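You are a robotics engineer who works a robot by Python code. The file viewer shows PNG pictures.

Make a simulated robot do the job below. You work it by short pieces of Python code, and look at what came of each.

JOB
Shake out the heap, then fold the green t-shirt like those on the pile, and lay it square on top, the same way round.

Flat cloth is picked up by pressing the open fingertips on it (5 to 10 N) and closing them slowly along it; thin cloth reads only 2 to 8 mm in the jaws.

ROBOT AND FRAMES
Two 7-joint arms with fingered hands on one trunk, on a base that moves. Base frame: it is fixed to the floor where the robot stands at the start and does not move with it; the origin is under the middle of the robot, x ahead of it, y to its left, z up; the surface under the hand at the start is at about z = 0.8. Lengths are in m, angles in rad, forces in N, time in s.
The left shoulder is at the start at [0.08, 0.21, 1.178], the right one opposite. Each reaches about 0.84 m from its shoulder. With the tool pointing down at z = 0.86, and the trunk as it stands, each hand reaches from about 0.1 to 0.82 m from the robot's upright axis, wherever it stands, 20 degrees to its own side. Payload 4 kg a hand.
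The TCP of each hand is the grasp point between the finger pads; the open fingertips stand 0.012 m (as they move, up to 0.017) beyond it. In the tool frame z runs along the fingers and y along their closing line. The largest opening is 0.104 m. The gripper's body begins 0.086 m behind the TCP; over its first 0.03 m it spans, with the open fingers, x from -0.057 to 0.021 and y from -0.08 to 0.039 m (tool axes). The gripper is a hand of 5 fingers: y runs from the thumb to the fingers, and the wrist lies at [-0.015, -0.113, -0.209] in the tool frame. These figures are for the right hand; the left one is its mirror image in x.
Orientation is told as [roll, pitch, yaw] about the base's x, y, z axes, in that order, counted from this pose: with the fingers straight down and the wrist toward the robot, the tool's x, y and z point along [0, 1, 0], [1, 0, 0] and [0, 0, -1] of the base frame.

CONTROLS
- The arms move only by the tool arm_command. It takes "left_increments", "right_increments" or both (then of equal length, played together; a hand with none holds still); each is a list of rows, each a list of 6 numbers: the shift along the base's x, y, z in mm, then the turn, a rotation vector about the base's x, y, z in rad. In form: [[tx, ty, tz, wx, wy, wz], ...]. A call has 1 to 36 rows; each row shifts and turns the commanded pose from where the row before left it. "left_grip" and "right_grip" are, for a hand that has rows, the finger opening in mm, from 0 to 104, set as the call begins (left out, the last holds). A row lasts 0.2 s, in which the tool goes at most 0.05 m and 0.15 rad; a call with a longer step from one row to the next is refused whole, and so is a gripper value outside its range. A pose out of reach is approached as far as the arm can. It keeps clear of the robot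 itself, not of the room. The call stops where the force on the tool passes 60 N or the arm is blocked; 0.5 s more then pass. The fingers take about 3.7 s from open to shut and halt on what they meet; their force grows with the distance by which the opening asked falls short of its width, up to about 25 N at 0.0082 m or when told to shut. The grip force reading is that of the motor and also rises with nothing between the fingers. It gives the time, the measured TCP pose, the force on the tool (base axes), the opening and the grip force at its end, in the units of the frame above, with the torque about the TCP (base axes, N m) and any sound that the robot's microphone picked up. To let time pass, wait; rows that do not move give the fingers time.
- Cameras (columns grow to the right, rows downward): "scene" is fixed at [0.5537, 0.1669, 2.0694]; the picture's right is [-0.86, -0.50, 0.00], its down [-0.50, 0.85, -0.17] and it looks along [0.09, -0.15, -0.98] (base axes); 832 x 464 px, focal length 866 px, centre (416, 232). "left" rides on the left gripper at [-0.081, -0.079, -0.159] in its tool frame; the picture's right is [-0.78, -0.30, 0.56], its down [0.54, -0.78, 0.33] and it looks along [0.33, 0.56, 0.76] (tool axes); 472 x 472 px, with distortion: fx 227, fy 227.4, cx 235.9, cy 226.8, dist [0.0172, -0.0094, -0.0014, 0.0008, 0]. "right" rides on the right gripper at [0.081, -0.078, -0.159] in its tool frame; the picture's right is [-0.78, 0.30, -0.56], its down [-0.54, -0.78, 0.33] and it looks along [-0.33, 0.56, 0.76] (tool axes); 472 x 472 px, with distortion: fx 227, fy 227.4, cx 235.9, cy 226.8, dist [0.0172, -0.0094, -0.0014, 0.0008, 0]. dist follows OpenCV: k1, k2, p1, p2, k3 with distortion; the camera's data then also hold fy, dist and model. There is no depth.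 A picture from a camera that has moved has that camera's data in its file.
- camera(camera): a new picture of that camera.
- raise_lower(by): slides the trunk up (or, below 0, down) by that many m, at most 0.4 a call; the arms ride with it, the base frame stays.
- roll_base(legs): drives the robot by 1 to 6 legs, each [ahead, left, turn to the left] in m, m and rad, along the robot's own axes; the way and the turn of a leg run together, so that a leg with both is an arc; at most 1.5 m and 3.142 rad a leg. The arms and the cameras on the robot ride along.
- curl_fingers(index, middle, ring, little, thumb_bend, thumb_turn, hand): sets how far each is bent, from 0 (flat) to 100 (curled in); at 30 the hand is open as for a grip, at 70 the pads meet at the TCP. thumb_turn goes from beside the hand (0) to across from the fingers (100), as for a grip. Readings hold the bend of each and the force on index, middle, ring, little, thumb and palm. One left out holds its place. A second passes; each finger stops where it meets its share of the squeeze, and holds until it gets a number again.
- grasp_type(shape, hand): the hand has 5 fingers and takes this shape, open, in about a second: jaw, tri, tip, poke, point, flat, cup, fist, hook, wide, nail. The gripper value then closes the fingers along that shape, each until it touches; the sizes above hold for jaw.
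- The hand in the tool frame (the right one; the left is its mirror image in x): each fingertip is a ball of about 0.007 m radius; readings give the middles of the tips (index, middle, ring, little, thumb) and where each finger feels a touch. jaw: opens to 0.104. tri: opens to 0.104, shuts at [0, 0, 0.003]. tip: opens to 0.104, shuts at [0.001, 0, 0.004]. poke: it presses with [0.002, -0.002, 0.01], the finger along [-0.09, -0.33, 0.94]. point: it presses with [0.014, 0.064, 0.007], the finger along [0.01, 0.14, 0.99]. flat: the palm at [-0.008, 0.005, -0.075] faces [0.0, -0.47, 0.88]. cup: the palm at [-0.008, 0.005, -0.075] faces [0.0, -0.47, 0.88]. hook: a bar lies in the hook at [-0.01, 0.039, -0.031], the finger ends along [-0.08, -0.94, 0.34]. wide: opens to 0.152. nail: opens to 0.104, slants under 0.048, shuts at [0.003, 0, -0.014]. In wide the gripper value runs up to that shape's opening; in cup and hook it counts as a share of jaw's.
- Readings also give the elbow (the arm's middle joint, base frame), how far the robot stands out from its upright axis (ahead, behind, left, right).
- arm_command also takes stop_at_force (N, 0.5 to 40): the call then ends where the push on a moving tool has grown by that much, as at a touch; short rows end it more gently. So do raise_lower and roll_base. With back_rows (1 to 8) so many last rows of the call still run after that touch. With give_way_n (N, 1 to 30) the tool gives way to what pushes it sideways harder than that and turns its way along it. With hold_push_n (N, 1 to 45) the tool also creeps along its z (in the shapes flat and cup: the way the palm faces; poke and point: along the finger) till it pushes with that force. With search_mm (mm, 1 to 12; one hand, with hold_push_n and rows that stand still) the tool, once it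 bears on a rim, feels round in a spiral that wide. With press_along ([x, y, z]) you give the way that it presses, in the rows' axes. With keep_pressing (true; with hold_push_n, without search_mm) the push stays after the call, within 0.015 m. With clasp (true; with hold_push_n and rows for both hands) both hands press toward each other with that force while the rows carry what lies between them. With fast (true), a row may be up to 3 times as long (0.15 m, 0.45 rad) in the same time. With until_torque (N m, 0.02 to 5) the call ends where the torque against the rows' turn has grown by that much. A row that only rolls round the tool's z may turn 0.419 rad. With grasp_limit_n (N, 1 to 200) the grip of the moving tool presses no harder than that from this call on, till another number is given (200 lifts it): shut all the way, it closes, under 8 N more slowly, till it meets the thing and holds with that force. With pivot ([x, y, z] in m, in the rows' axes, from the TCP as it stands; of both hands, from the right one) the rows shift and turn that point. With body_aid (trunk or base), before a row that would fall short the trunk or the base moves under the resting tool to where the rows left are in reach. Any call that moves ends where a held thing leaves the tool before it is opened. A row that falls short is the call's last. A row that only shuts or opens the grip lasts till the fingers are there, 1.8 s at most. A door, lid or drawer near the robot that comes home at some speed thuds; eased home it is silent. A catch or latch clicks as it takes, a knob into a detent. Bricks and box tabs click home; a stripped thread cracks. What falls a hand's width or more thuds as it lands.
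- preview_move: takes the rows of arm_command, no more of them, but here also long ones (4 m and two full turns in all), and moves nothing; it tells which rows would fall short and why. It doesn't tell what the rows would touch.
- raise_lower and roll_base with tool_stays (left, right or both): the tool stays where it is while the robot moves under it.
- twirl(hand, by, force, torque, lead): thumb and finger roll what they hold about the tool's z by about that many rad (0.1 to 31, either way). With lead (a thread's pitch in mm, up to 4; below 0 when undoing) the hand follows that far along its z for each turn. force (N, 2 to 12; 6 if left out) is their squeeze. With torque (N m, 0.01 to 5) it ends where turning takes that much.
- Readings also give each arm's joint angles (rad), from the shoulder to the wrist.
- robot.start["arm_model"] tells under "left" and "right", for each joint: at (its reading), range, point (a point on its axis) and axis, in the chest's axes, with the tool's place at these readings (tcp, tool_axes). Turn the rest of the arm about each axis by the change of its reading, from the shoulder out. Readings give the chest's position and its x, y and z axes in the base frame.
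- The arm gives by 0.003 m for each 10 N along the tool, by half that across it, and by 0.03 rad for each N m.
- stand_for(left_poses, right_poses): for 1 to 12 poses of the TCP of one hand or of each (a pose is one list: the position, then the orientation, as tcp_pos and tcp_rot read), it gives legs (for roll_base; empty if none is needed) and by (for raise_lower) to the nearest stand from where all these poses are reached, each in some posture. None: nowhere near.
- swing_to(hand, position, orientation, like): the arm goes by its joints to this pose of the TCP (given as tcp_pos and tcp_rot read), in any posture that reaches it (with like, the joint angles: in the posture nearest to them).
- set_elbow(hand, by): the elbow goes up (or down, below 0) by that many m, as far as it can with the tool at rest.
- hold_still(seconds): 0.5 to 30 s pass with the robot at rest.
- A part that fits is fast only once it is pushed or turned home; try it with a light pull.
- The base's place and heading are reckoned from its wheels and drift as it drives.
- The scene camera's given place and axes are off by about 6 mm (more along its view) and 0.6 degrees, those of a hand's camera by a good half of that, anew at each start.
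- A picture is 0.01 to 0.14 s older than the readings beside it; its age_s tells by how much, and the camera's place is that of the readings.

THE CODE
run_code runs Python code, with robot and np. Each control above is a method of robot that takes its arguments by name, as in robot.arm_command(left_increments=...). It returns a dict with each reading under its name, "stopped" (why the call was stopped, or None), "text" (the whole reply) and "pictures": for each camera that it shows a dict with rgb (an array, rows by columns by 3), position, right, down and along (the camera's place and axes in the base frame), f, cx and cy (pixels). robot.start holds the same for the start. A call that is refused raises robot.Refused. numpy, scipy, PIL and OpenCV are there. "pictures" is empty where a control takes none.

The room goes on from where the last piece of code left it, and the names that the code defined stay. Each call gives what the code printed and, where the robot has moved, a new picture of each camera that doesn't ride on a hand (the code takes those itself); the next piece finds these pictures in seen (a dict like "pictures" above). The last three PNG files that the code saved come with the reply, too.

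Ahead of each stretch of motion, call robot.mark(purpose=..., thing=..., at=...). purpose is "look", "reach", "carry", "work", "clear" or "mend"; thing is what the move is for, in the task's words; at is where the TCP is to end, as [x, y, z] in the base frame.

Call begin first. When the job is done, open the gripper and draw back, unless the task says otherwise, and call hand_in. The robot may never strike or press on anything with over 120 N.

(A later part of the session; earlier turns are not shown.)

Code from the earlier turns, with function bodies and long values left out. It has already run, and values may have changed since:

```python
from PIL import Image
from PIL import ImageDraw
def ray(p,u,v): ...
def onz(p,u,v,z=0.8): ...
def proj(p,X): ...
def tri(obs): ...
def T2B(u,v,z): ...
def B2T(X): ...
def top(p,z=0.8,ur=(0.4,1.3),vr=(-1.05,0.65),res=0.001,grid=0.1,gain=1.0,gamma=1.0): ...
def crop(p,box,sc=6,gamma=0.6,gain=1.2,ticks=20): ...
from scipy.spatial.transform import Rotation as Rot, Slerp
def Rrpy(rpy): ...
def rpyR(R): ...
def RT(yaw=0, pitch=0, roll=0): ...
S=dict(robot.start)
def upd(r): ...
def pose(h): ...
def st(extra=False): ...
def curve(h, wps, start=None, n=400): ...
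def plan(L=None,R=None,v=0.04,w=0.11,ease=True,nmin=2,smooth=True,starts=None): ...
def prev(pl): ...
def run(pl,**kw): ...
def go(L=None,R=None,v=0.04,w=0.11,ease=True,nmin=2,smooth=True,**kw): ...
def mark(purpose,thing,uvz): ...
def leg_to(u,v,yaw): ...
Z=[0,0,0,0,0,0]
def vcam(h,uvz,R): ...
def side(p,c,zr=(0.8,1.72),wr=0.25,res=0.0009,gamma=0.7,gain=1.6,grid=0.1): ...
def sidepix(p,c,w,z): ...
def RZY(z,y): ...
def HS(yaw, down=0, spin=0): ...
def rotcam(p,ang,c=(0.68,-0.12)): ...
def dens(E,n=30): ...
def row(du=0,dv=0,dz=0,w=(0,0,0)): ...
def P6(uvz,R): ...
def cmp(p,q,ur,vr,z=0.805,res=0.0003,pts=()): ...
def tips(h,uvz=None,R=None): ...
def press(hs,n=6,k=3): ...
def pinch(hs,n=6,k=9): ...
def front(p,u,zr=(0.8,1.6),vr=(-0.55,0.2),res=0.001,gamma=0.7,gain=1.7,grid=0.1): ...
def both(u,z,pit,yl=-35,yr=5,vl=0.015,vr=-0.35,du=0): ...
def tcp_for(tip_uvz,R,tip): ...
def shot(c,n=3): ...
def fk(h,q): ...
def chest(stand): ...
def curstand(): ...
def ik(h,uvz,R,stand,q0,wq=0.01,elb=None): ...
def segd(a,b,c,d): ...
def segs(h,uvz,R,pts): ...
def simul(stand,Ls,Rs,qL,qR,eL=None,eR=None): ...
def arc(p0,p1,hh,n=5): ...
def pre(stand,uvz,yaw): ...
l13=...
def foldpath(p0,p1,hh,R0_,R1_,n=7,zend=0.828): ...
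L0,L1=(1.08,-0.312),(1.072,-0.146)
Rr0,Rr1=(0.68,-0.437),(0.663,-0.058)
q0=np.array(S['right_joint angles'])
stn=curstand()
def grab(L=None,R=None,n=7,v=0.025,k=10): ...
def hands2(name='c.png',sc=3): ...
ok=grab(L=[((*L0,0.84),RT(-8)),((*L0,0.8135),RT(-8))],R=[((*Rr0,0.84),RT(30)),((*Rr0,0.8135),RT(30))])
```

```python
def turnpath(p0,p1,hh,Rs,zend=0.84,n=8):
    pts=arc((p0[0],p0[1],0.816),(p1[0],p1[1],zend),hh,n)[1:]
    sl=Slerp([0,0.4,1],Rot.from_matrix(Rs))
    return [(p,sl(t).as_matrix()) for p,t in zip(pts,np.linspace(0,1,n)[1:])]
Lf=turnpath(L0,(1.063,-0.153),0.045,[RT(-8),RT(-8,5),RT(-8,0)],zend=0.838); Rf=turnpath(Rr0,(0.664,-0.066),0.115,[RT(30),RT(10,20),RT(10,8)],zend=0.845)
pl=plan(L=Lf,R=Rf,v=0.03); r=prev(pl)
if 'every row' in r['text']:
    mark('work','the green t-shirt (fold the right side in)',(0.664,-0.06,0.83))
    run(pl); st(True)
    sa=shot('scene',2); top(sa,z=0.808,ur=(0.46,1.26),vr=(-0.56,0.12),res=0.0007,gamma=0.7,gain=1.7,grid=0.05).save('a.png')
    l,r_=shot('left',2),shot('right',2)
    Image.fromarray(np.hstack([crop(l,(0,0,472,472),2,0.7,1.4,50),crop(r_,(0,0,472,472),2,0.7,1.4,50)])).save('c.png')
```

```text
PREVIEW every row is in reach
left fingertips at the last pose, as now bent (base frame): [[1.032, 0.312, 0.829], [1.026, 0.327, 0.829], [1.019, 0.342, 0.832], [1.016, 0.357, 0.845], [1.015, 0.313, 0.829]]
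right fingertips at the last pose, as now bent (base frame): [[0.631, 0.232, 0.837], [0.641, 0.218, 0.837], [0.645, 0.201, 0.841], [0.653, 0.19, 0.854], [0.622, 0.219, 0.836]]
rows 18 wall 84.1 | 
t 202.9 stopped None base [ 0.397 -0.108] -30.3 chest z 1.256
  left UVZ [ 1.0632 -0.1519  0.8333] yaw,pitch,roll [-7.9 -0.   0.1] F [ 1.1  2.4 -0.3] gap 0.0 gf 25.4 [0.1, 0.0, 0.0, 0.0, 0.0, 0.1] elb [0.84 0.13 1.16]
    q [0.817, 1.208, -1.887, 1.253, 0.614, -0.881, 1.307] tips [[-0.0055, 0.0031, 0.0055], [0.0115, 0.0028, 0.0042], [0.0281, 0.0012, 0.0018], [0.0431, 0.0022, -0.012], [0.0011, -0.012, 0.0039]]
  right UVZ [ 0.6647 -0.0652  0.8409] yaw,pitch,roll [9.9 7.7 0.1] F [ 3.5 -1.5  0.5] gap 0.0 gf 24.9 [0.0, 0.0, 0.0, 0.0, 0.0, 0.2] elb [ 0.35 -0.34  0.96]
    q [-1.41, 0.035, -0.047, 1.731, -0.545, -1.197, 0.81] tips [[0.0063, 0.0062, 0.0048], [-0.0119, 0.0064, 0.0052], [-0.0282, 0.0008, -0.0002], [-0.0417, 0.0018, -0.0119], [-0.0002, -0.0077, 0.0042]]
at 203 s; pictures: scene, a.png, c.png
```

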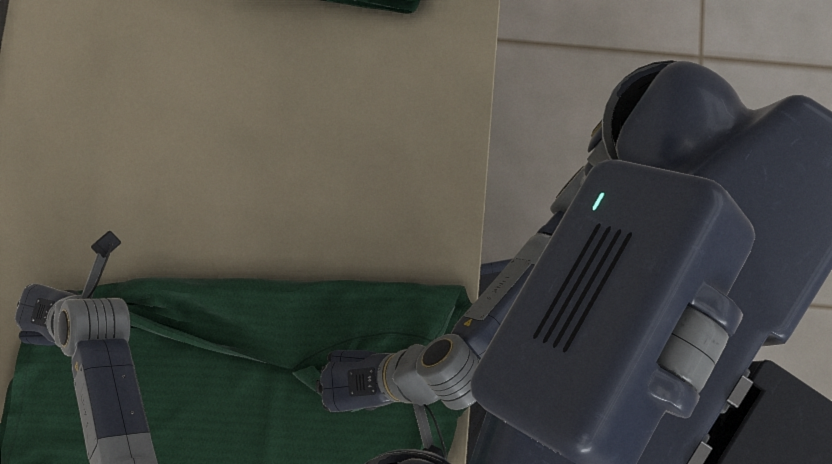

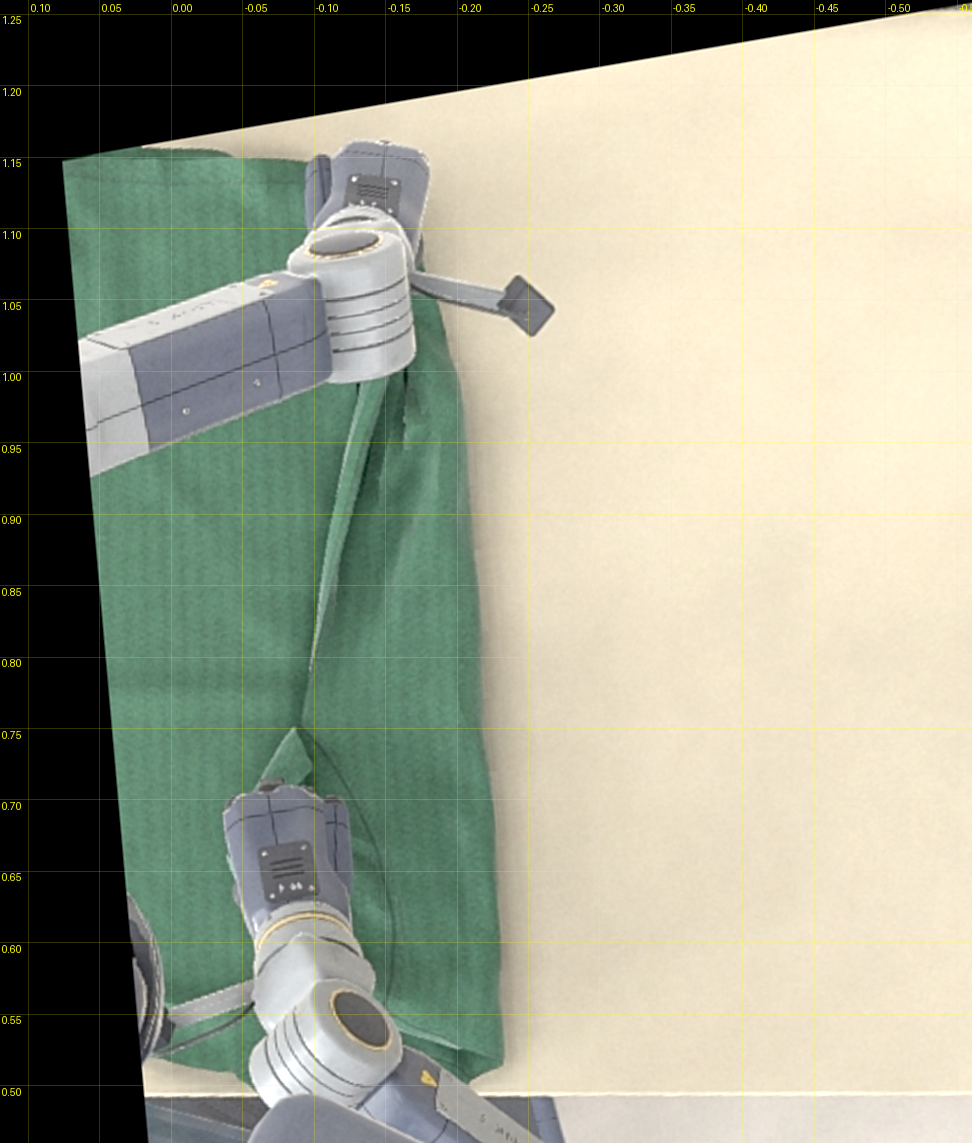

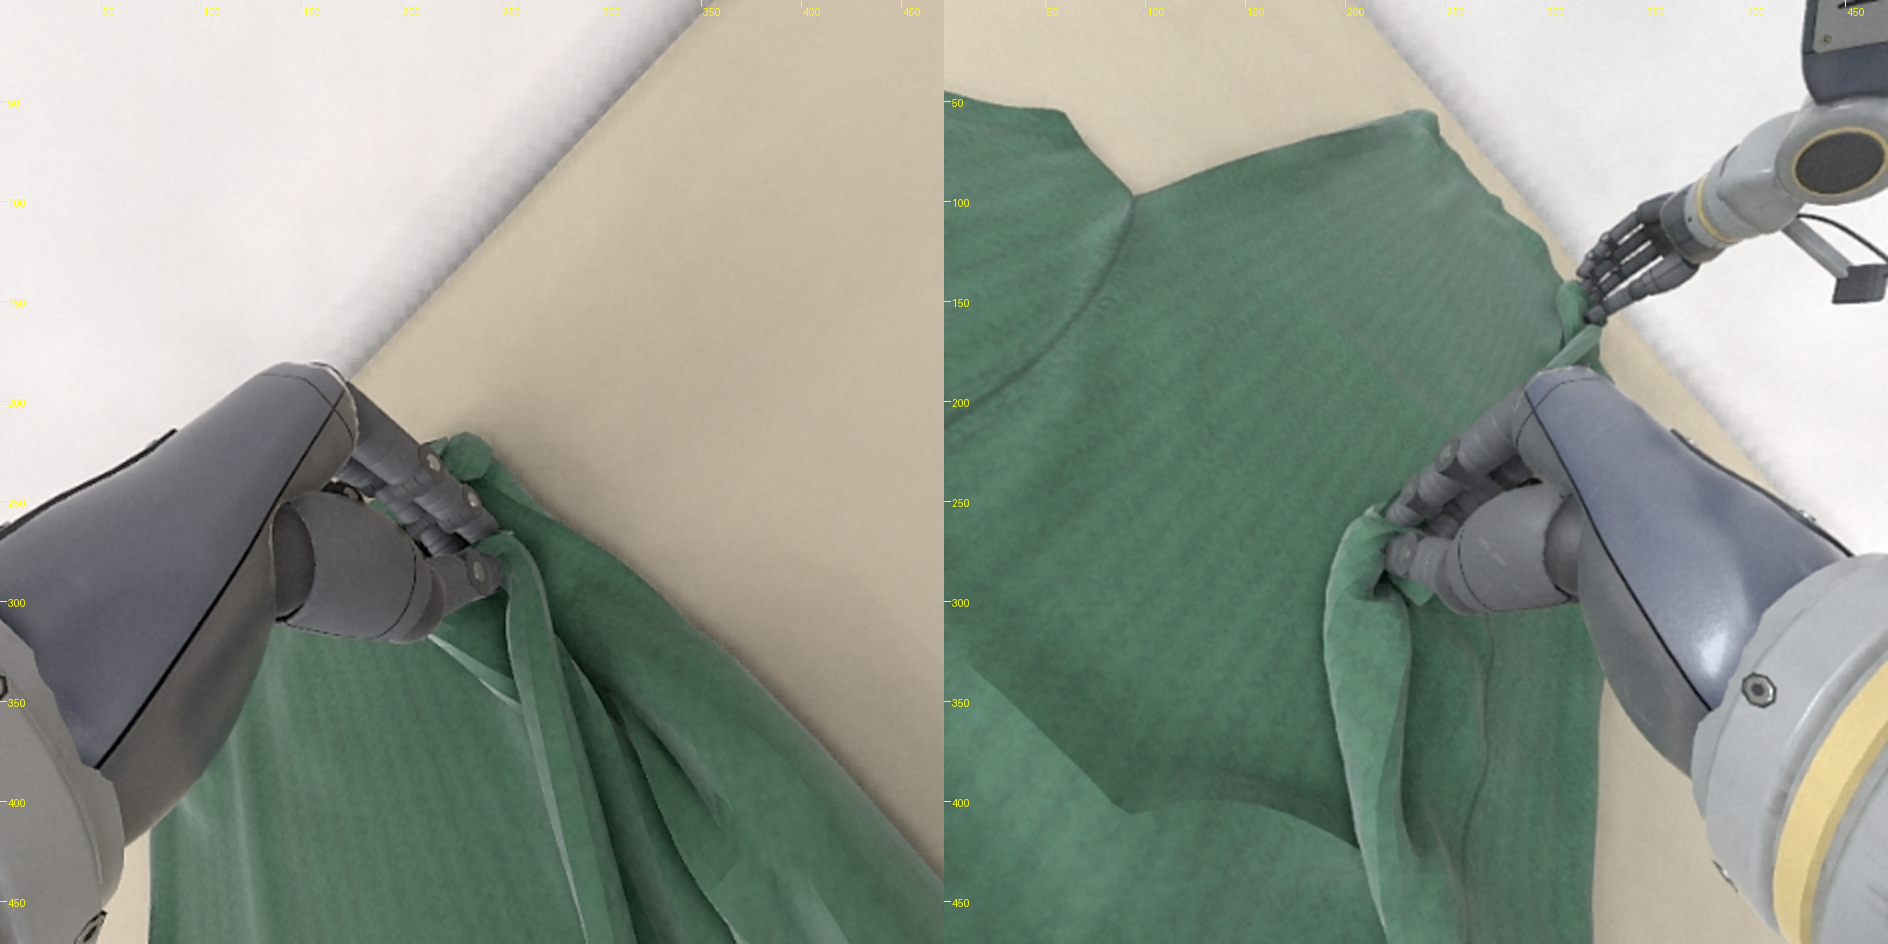

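```python
pL,pR=B2T(pose('left')[0]),B2T(pose('right')[0])
def backpath(p0,p1,hh,Rs,z1,n=8):
    pts=arc(p0,(p1[0],p1[1],z1),hh,n)[1:]
    sl=Slerp([0,0.6,1],Rot.from_matrix(Rs))
    return [(p,sl(t).as_matrix()) for p,t in zip(pts,np.linspace(0,1,n)[1:])]
for mid in(RT(10,20),RT(10,28),RT(15,20,-15)):
    Lf=backpath(pL,(1.078,-0.318),0.045,[RT(-8),RT(-8,5),RT(-8,0)],0.819); Rf=backpath(pR,(0.677,-0.437),0.11,[RT(10,8),mid,RT(25,5)],0.825)
    pl=plan(L=Lf,R=Rf,v=0.035); r=prev(pl)
    if 'every row' in r['text']: break
if 'every row' in r['text']:
    mark('mend','the green t-shirt (open the side fold again)',(1.078,-0.318,0.819))
    r=run(pl); st(True)
    if not r['stopped']:
        run({'left_increments':[Z]},left_grip=46)
        r=go(L=[((1.078,-0.317,0.85),RT(-12)),((1.075,-0.308,0.865),RT(-58))],v=0.03); st(True)
        l14=shot('left',4); s14=shot('scene',3)
        cmp(l14,l13,(0.95,1.2),(-0.40,-0.2),pts=tips('left')[:,:2]).save('b.png')
        top(s14,z=0.805,ur=(0.46,1.26),vr=(-0.56,0.12),res=0.0007,gamma=0.7,gain=1.7,grid=0.05).save('a.png')
```

```text
PREVIEW every row is in reach
left fingertips at the last pose, as now bent (base frame): [[1.116, 0.168, 0.814], [1.11, 0.184, 0.815], [1.103, 0.198, 0.818], [1.1, 0.213, 0.831], [1.099, 0.169, 0.815]]
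right fingertips at the last pose, as now bent (base frame): [[0.797, -0.099, 0.821], [0.811, -0.11, 0.821], [0.819, -0.125, 0.826], [0.831, -0.134, 0.838], [0.793, -0.113, 0.821]]
rows 16 wall 133.6 | 
t 207.6 stopped None base [ 0.397 -0.108] -30.3 chest z 1.2563
  left UVZ [ 1.0779 -0.3184  0.8187] yaw,pitch,roll [-8.3 -0.2 -0.1] F [-0.3  0.5 -0.6] gap 0.0 gf 24.7 [0.0, 0.0, 0.0, 0.0, 0.0, 0.0] elb [ 0.84 -0.04  1.14]
    q [0.201, 1.162, -1.674, 0.641, 0.738, -0.853, 1.237] tips [[-0.0055, 0.0031, 0.0055], [0.0115, 0.0028, 0.0042], [0.0281, 0.0012, 0.0018], [0.0431, 0.0022, -0.012], [0.0011, -0.012, 0.0039]]
  right UVZ [ 0.6764 -0.4378  0.825 ] yaw,pitch,roll [25.1  5.2 -0.3] F [ 0.1  0.3 -0.3] gap 0.0 gf 25.1 [0.1, 0.1, 0.0, 0.1, 0.0, 0.1] elb [ 0.26 -0.51  1.03]
    q [-1.684, -0.712, 1.225, 1.749, 1.08, -0.848, -0.651] tips [[0.0063, 0.0062, 0.0048], [-0.0124, 0.0052, 0.0042], [-0.0282, 0.0008, -0.0002], [-0.0417, 0.0018, -0.0119], [-0.0002, -0.0077, 0.0042]]
rows 1 wall 25.9 | 
rows 10 wall 33.8 | 
t 211.3 stopped None base [ 0.397 -0.108] -30.3 chest z 1.2567
  left UVZ [ 1.0754 -0.3076  0.8651] yaw,pitch,roll [-57.9   0.2   0.1] F [ 1.7  1.6 -0.3] gap 0.0464 gf 0.1 [0.0, 0.0, 0.0, 0.0, 0.1, 0.0] elb [0.85 0.03 1.15]
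    q [0.45, 1.194, -1.545, 0.752, 1.431, -0.675, -0.232] tips [[-0.0061, 0.03, 0.0044], [0.0107, 0.0304, 0.0039], [0.0281, 0.0301, 0.0], [0.0415, 0.0338, -0.0124], [0.0003, -0.0315, 0.003]]
  right UVZ [ 0.6762 -0.4373  0.8254] yaw,pitch,roll [25.1  5.2 -0.3] F [2.2 0.4 0.3] gap 0.0 gf 24.8 [0.0, 0.0, 0.0, 0.0, 0.0, 0.1] elb [ 0.26 -0.51  1.03]
    q [-1.682, -0.712, 1.223, 1.749, 1.08, -0.848, -0.651] tips [[0.0063, 0.0062, 0.0048], [-0.0124, 0.0052, 0.0042], [-0.0282, 0.0008, -0.0002], [-0.0417, 0.0018, -0.0119], [-0.0002, -0.0077, 0.0042]]
at 211 s; pictures: scene, b.png, a.png
```

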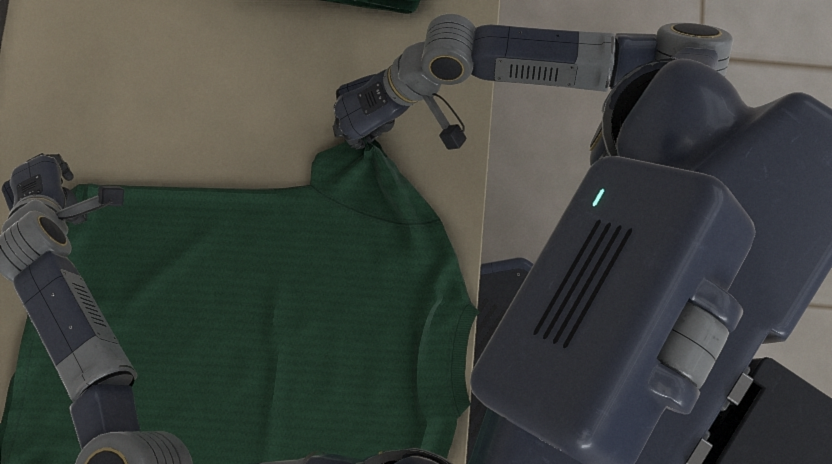

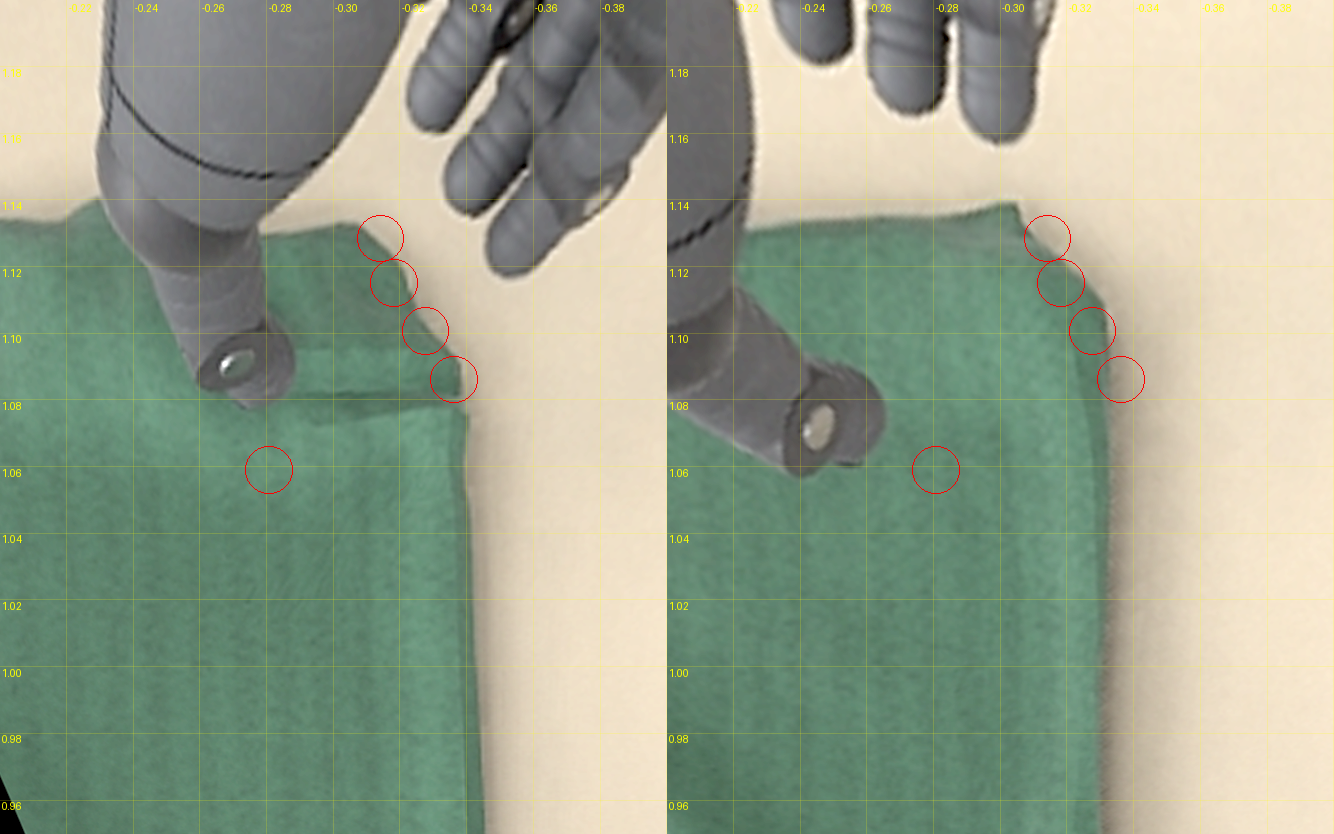

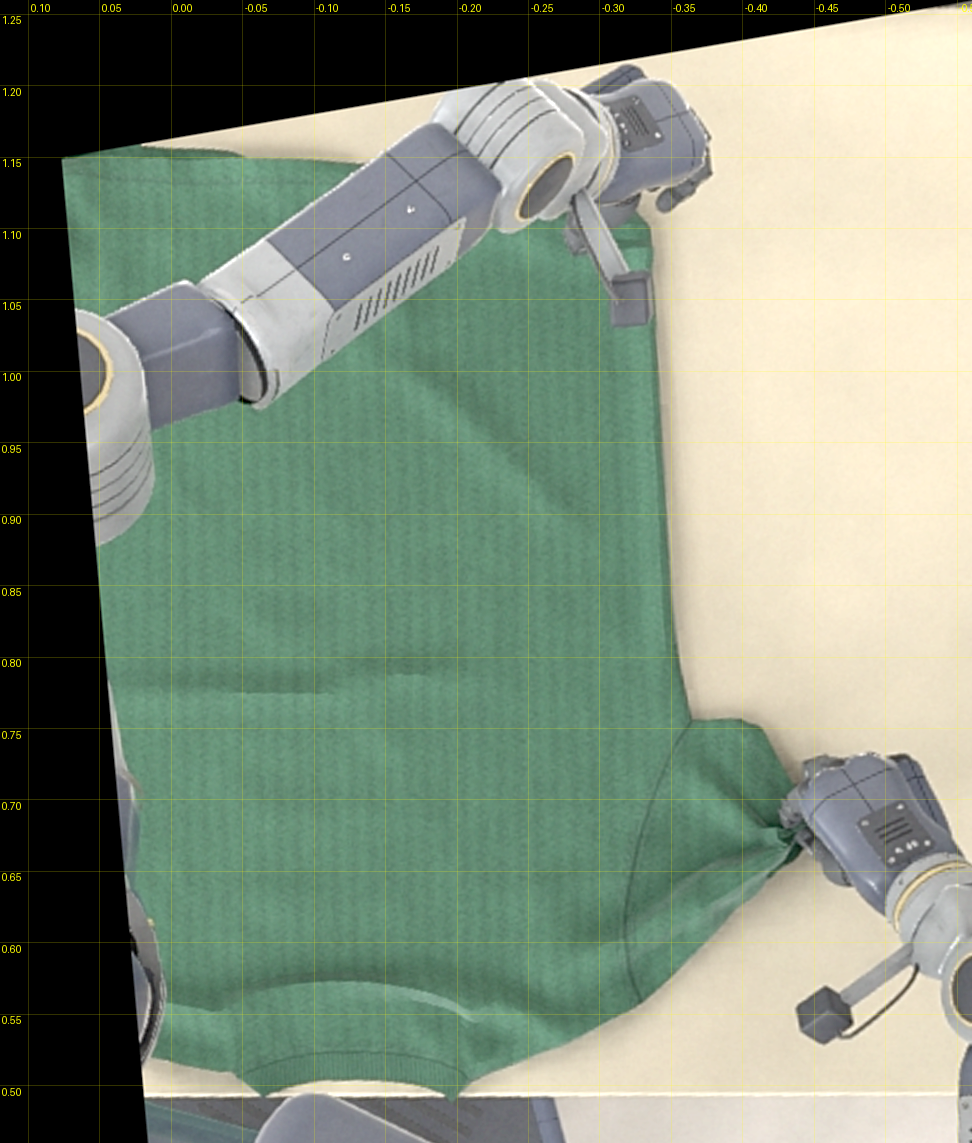

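```python
st()
```

```text
t 211.3 stopped None base [ 0.397 -0.108] -30.3 chest z 1.2567
  left UVZ [ 1.0754 -0.3076  0.8651] yaw,pitch,roll [-57.9   0.2   0.1] F [ 1.7  1.6 -0.3] gap 0.0464 gf 0.1 [0.0, 0.0, 0.0, 0.0, 0.1, 0.0] elb [0.85 0.03 1.15]
  right UVZ [ 0.6762 -0.4373  0.8254] yaw,pitch,roll [25.1  5.2 -0.3] F [2.2 0.4 0.3] gap 0.0 gf 24.8 [0.0, 0.0, 0.0, 0.0, 0.0, 0.1] elb [ 0.26 -0.51  1.03]
at 211 s; pictures: none, as the robot has not moved
```

```python
s15=shot('scene'); l15=shot('left'); r15=shot('right')
top(s15,z=0.803,ur=(0.42,1.26),vr=(-0.7,0.12),res=0.0009,gamma=0.7,gain=1.4,grid=0.05).save('a.png')
tp=tips('left',(1.0754,-0.3076,0.8135),RT(-58)); print(np.round(tp,3))
cmp(l15,l14,(0.98,1.2),(-0.42,-0.2),pts=[t[:2] for t in tp]).save('b.png')
Image.fromarray(np.hstack([crop(l15,(0,0,472,472),2,0.7,1.5,50),crop(r15,(0,0,472,472),2,0.7,1.5,50)])).save('c.png')
```

```text
[[ 1.086 -0.336  0.809]
 [ 1.101 -0.328  0.81 ]
 [ 1.115 -0.318  0.814]
 [ 1.129 -0.314  0.826]
 [ 1.059 -0.281  0.81 ]]
at 211 s; pictures: a.png, b.png, c.png
```

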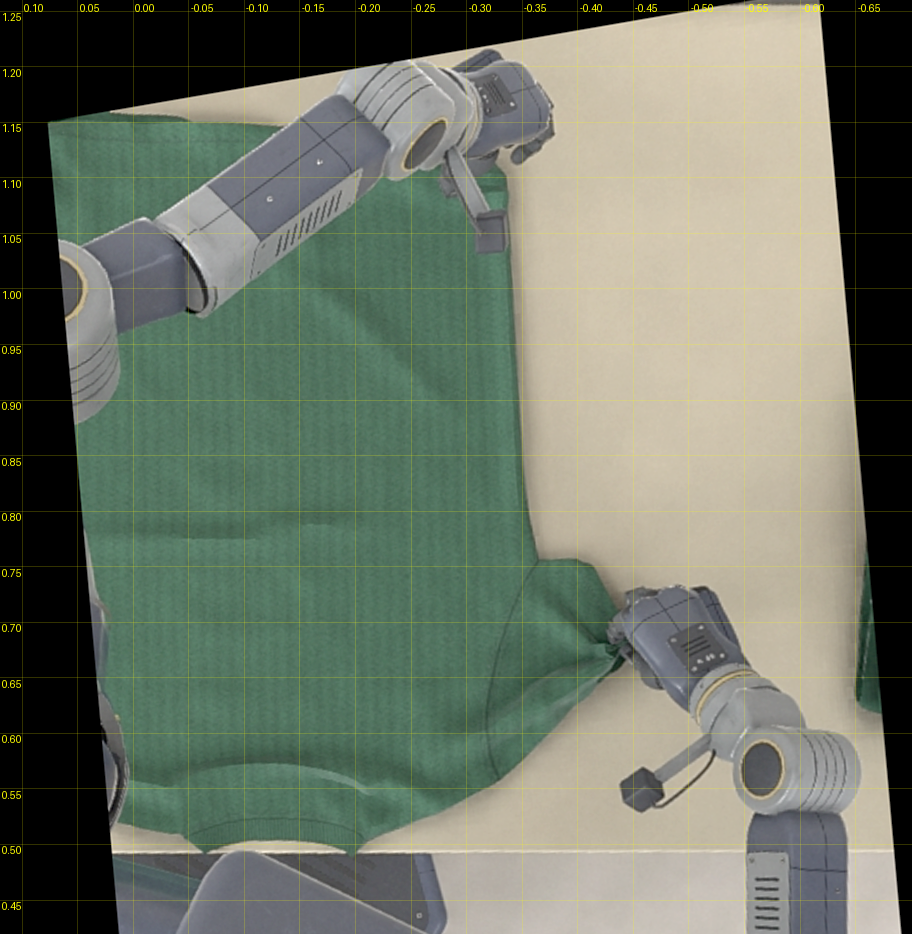

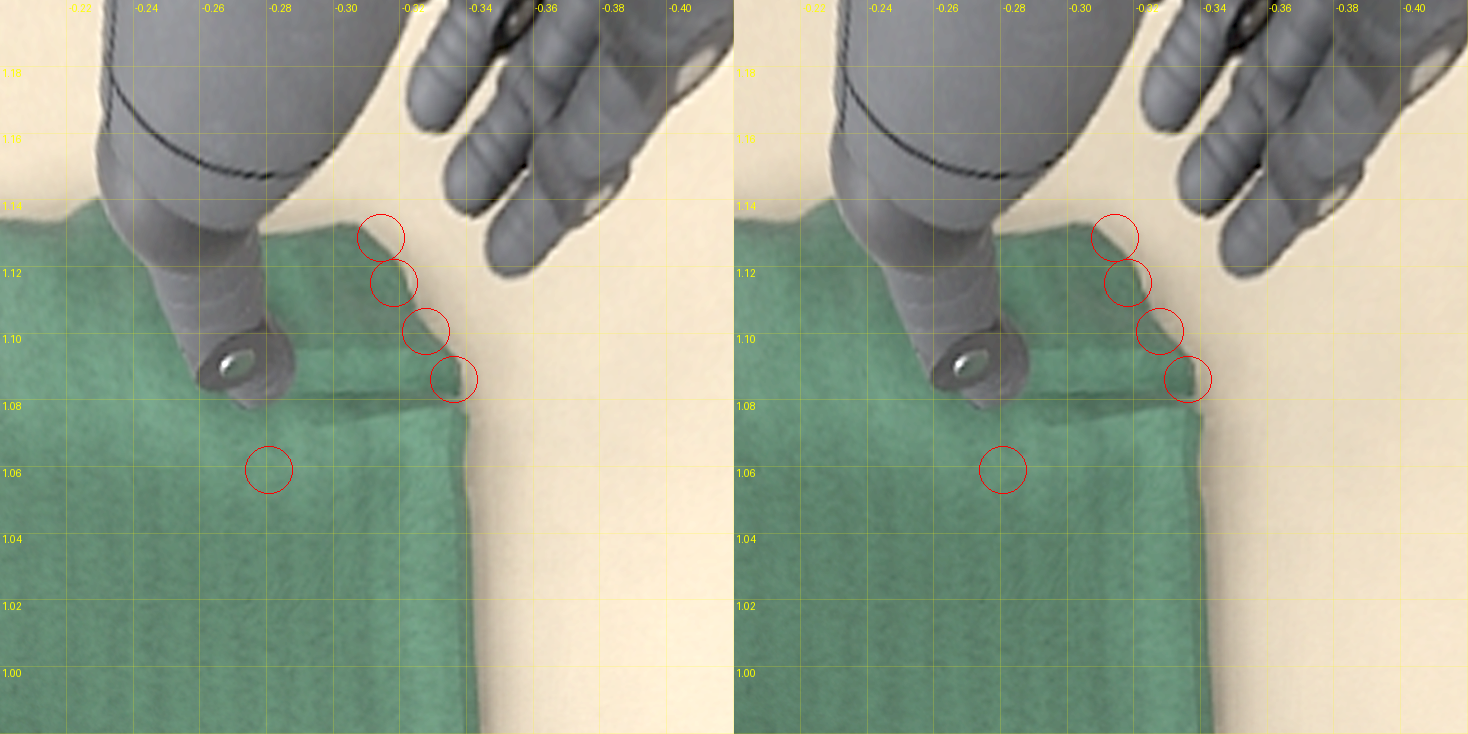

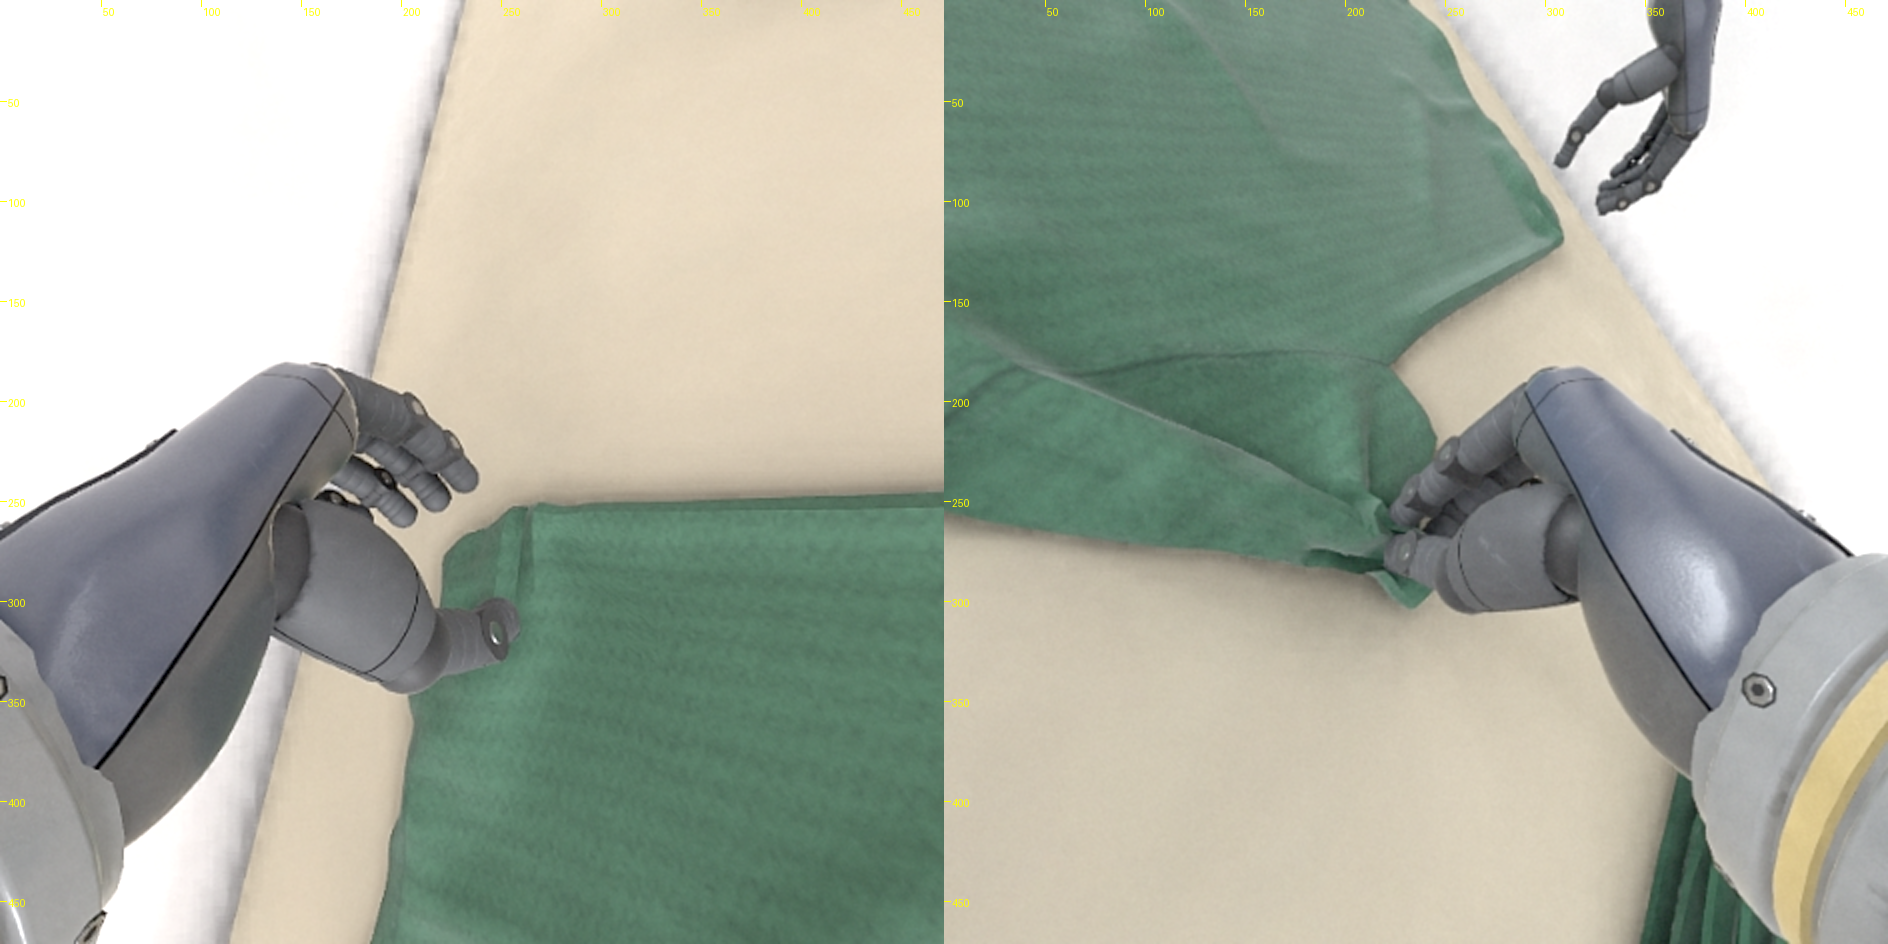

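```python
tg=(1.073,-0.311,0.8135)
mark('reach','green t-shirt: right hem edge',tg)
ok=grab(L=[(tg,RT(-58))]); print(ok)
l,r_=hands2('c.png')
```

```text
rows 4 wall 18.6 | 
rows 3 wall 15.2 | 
t 213.5 stopped None base [ 0.397 -0.108] -30.3 chest z 1.2568
  left UVZ [ 1.0733 -0.3117  0.812 ] yaw,pitch,roll [-57.8  -0.1   0.1] F [-0.3  1.5  7.1] gap 0.047 gf 0.1 [0.1, 0.0, 0.1, 0.1, 0.1, 0.0] elb [0.84 0.01 1.12]
  right UVZ [ 0.6758 -0.4369  0.8252] yaw,pitch,roll [25.1  5.2 -0.3] F [1.6 0.  0.1] gap 0.0 gf 25.2 [0.1, 0.0, 0.0, 0.1, 0.0, 0.1] elb [ 0.26 -0.51  1.03]
rows 10 wall 113.6 | 
t 217.9 stopped None base [ 0.397 -0.108] -30.3 chest z 1.2567
  left UVZ [ 1.0734 -0.311   0.812 ] yaw,pitch,roll [-57.8  -0.1   0.1] F [-0.9  1.9  6.7] gap 0.0 gf 24.6 [0.1, 0.0, 0.0, 0.0, 0.0, 0.0] elb [0.84 0.01 1.12]
    q [0.353, 1.107, -1.51, 0.564, 1.503, -0.593, -0.386] tips [[-0.0061, 0.0022, 0.0034], [0.0119, 0.0045, 0.0036], [0.0284, -0.0001, 0.0013], [0.0425, 0.0007, -0.0124], [0.0006, -0.0118, 0.0028]]
  right UVZ [ 0.6757 -0.4368  0.8255] yaw,pitch,roll [25.1  5.2 -0.3] F [ 1.5 -0.1  0.2] gap 0.0 gf 25.2 [0.1, 0.0, 0.1, 0.0, 0.1, 0.0] elb [ 0.26 -0.51  1.03]
    q [-1.686, -0.71, 1.225, 1.747, 1.079, -0.848, -0.651] tips [[0.0063, 0.0062, 0.0048], [-0.0124, 0.0052, 0.0042], [-0.0282, 0.0008, -0.0002], [-0.0417, 0.0018, -0.0119], [-0.0002, -0.0077, 0.0042]]
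True
at 218 s; pictures: scene, c.png
```

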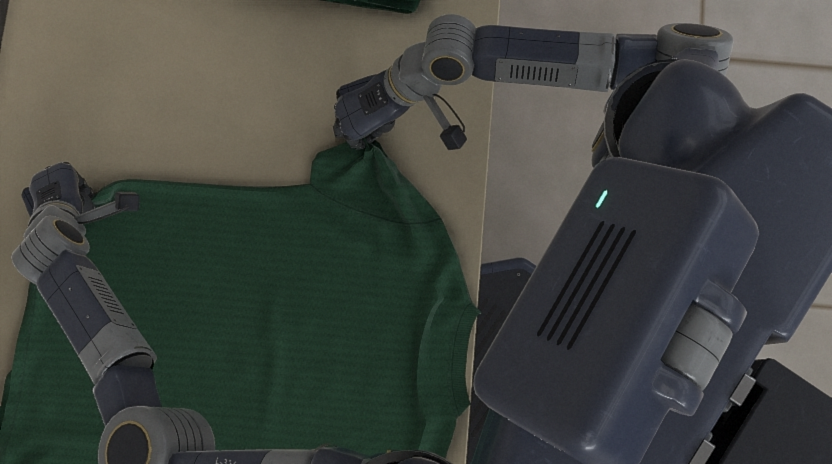

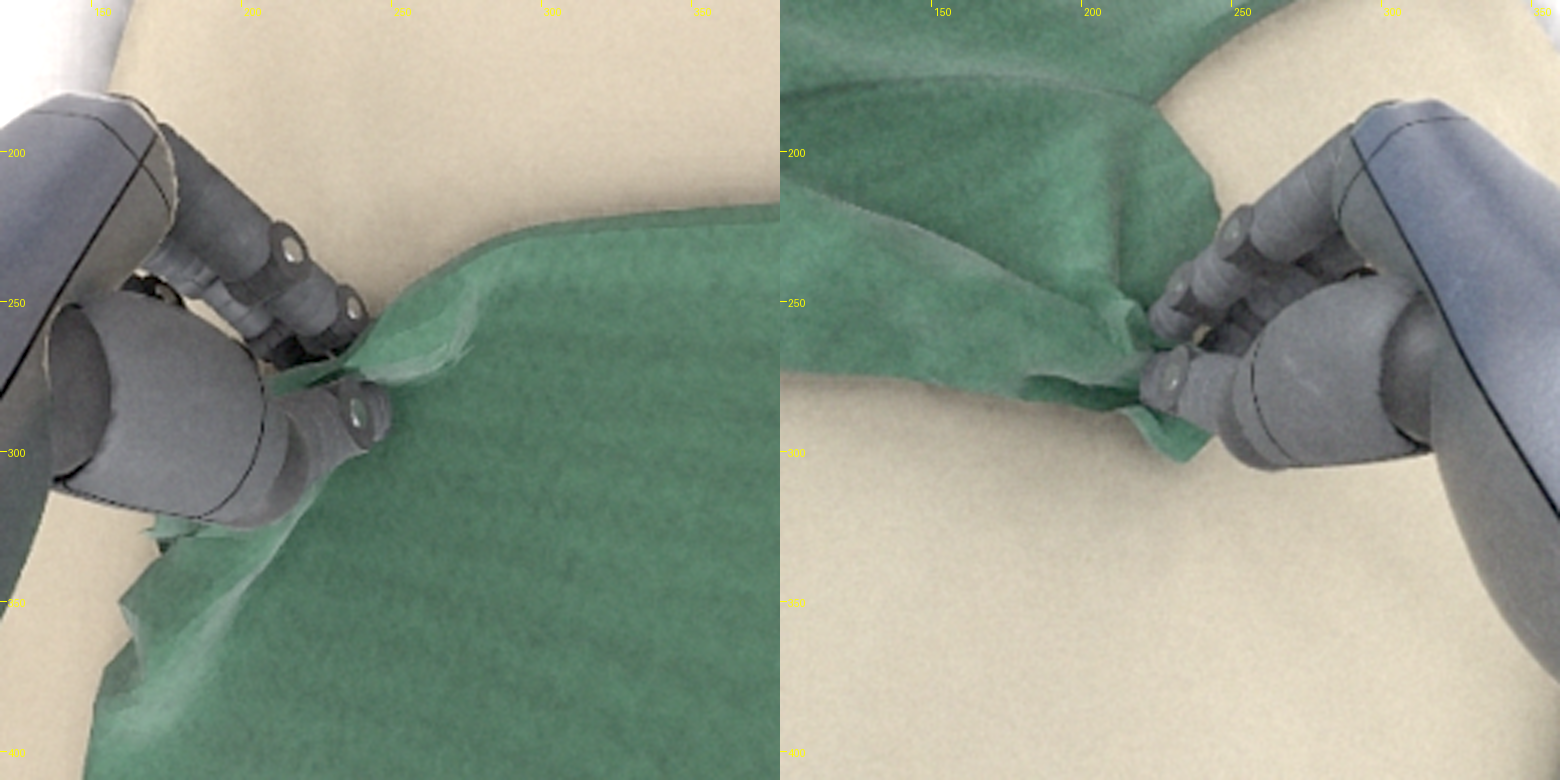

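```python
s16=shot('scene')
a=np.array(top(s15,z=0.803,ur=(0.42,1.26),vr=(-0.55,0.12),res=0.0009,gamma=0.7,gain=1.4,grid=0.05)); b=np.array(top(s16,z=0.803,ur=(0.42,1.26),vr=(-0.55,0.12),res=0.0009,gamma=0.7,gain=1.4,grid=0.05))
Image.fromarray(np.hstack([a,b])).save('a.png')
PL=turnpath((1.0734,-0.311),(1.062,-0.19),0.04,[RT(-58),RT(-58),RT(-58)],zend=0.832)
PR=turnpath((0.6757,-0.4368),(0.664,-0.112),0.115,[RT(25,5),RT(10,20),RT(10,8)],zend=0.84)
print(np.round([p for p,_ in PL],3)); print(np.round([p for p,_ in PR],3))
pl=plan(L=PL,R=PR,v=0.035); print(len(pl['left_increments'])); prev(pl)
```

```text
[[ 1.073 -0.305  0.834]
 [ 1.071 -0.288  0.85 ]
 [ 1.069 -0.264  0.861]
 [ 1.066 -0.237  0.865]
 [ 1.064 -0.213  0.86 ]
 [ 1.063 -0.196  0.849]
 [ 1.062 -0.19   0.832]]
[[ 0.675 -0.421  0.867]
 [ 0.673 -0.376  0.91 ]
 [ 0.671 -0.311  0.937]
 [ 0.669 -0.238  0.943]
 [ 0.666 -0.173  0.925]
 [ 0.665 -0.128  0.889]
 [ 0.664 -0.112  0.84 ]]
14
PREVIEW every row is in reach
left fingertips at the last pose, as now bent (base frame): [[1.039, 0.274, 0.823], [1.051, 0.288, 0.823], [1.056, 0.304, 0.826], [1.064, 0.315, 0.839], [1.031, 0.287, 0.824]]
right fingertips at the last pose, as now bent (base frame): [[0.651, 0.19, 0.836], [0.66, 0.175, 0.837], [0.665, 0.159, 0.84], [0.673, 0.147, 0.852], [0.643, 0.177, 0.835]]
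at 218 s; pictures: scene, a.png
```

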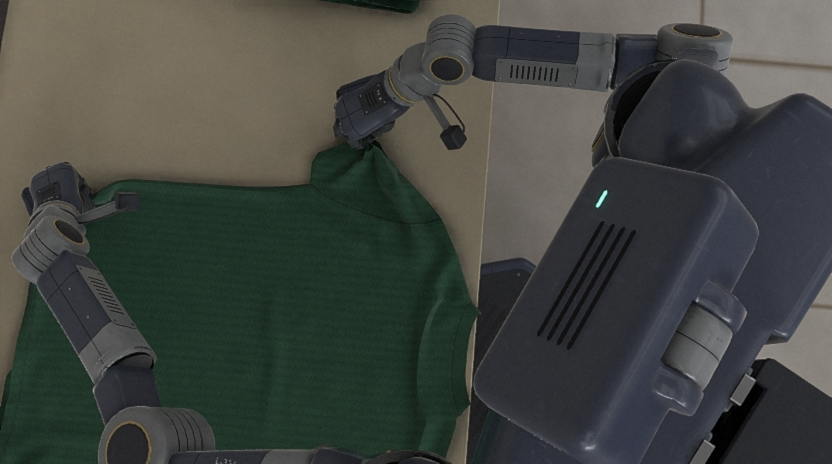

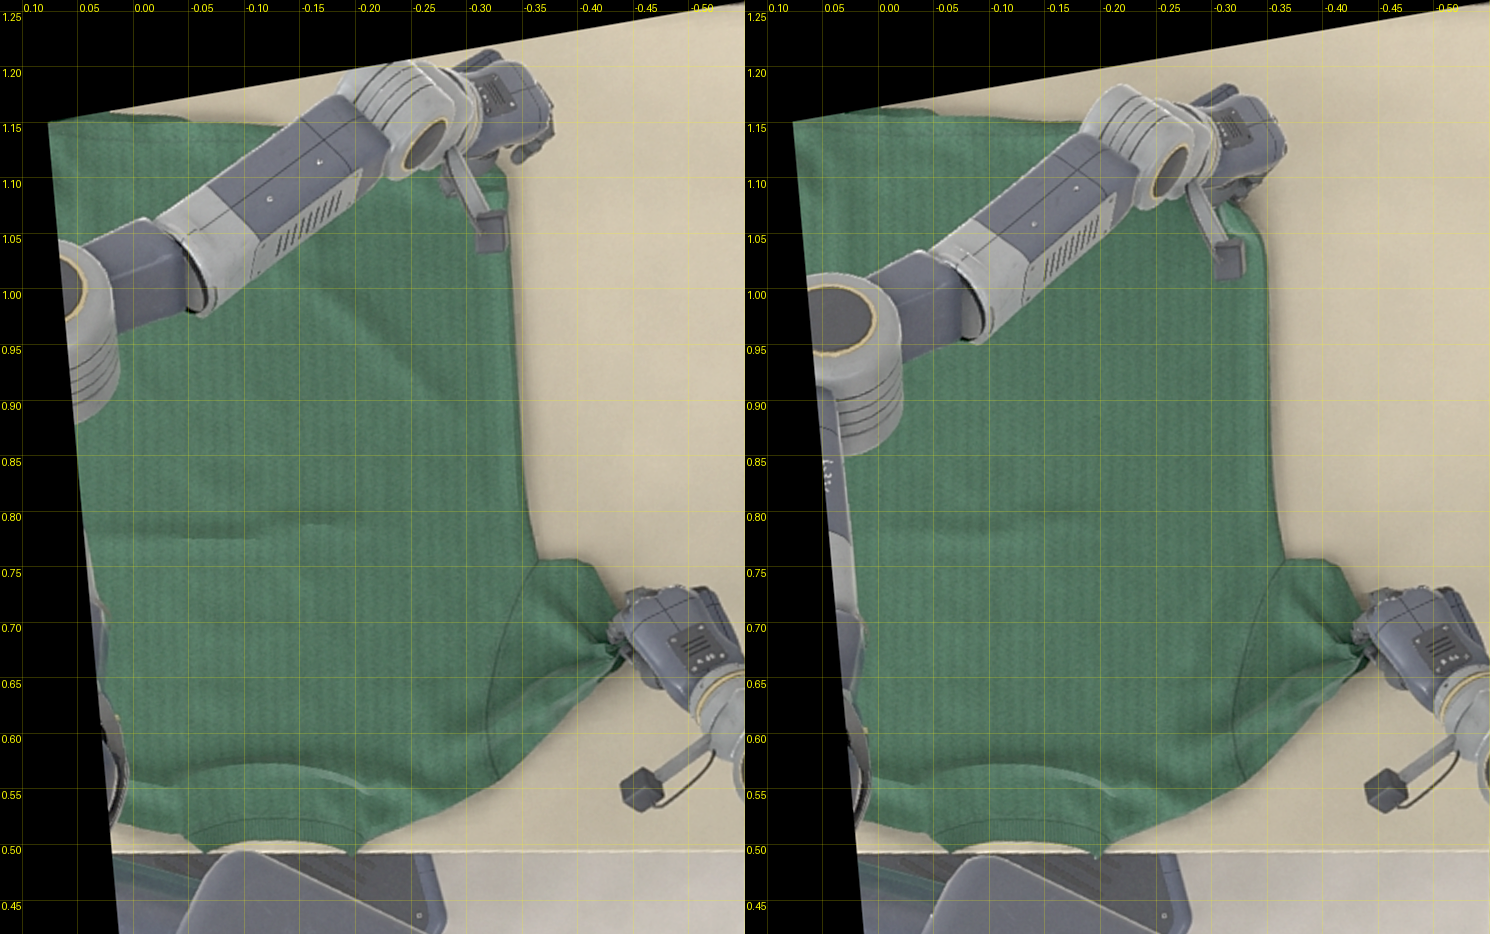

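```python
PL=turnpath((1.0734,-0.311),(1.066,-0.198),0.04,[RT(-58),RT(-58),RT(-58)],zend=0.832)
pl=plan(L=PL,R=PR,v=0.035)
mark('work','green t-shirt: fold the right side in',(0.664,-0.112,0.84))
r=run(pl); st()
s17=shot('scene')
im=top(s17,z=0.805,ur=(0.42,1.26),vr=(-0.5,0.12),res=0.0008,gamma=0.7,gain=1.4,grid=0.05); d=ImageDraw.Draw(im)
f=lambda u,v:((0.12-v)/0.0008,(1.26-u)/0.0008)
d.line([f(0.5,-0.259),f(1.15,-0.238)],fill='red'); im.save('a.png')
l17=shot('left'); r17=shot('right')
Image.fromarray(np.hstack([crop(l17,(0,0,472,472),2,0.7,1.5,50),crop(r17,(0,0,472,472),2,0.7,1.5,50)])).save('c.png')
```

```text
rows 14 wall 81.0 | 
t 222.0 stopped None base [ 0.397 -0.108] -30.3 chest z 1.2561
  left UVZ [ 1.0647 -0.1975  0.8264] yaw,pitch,roll [-58.2  -0.1  -0.3] F [ 0.5  0.9 -0.2] gap 0.0 gf 24.8 [0.0, 0.0, 0.0, 0.0, 0.1, 0.0] elb [0.82 0.12 1.12]
  right UVZ [ 0.6647 -0.1123  0.84  ] yaw,pitch,roll [10.   7.7  0.2] F [ 0.6 -1.1 -0.7] gap 0.0 gf 25.2 [0.1, 0.1, 0.1, 0.0, 0.1, 0.1] elb [ 0.33 -0.36  0.96]
at 222 s; pictures: scene, a.png, c.png
```

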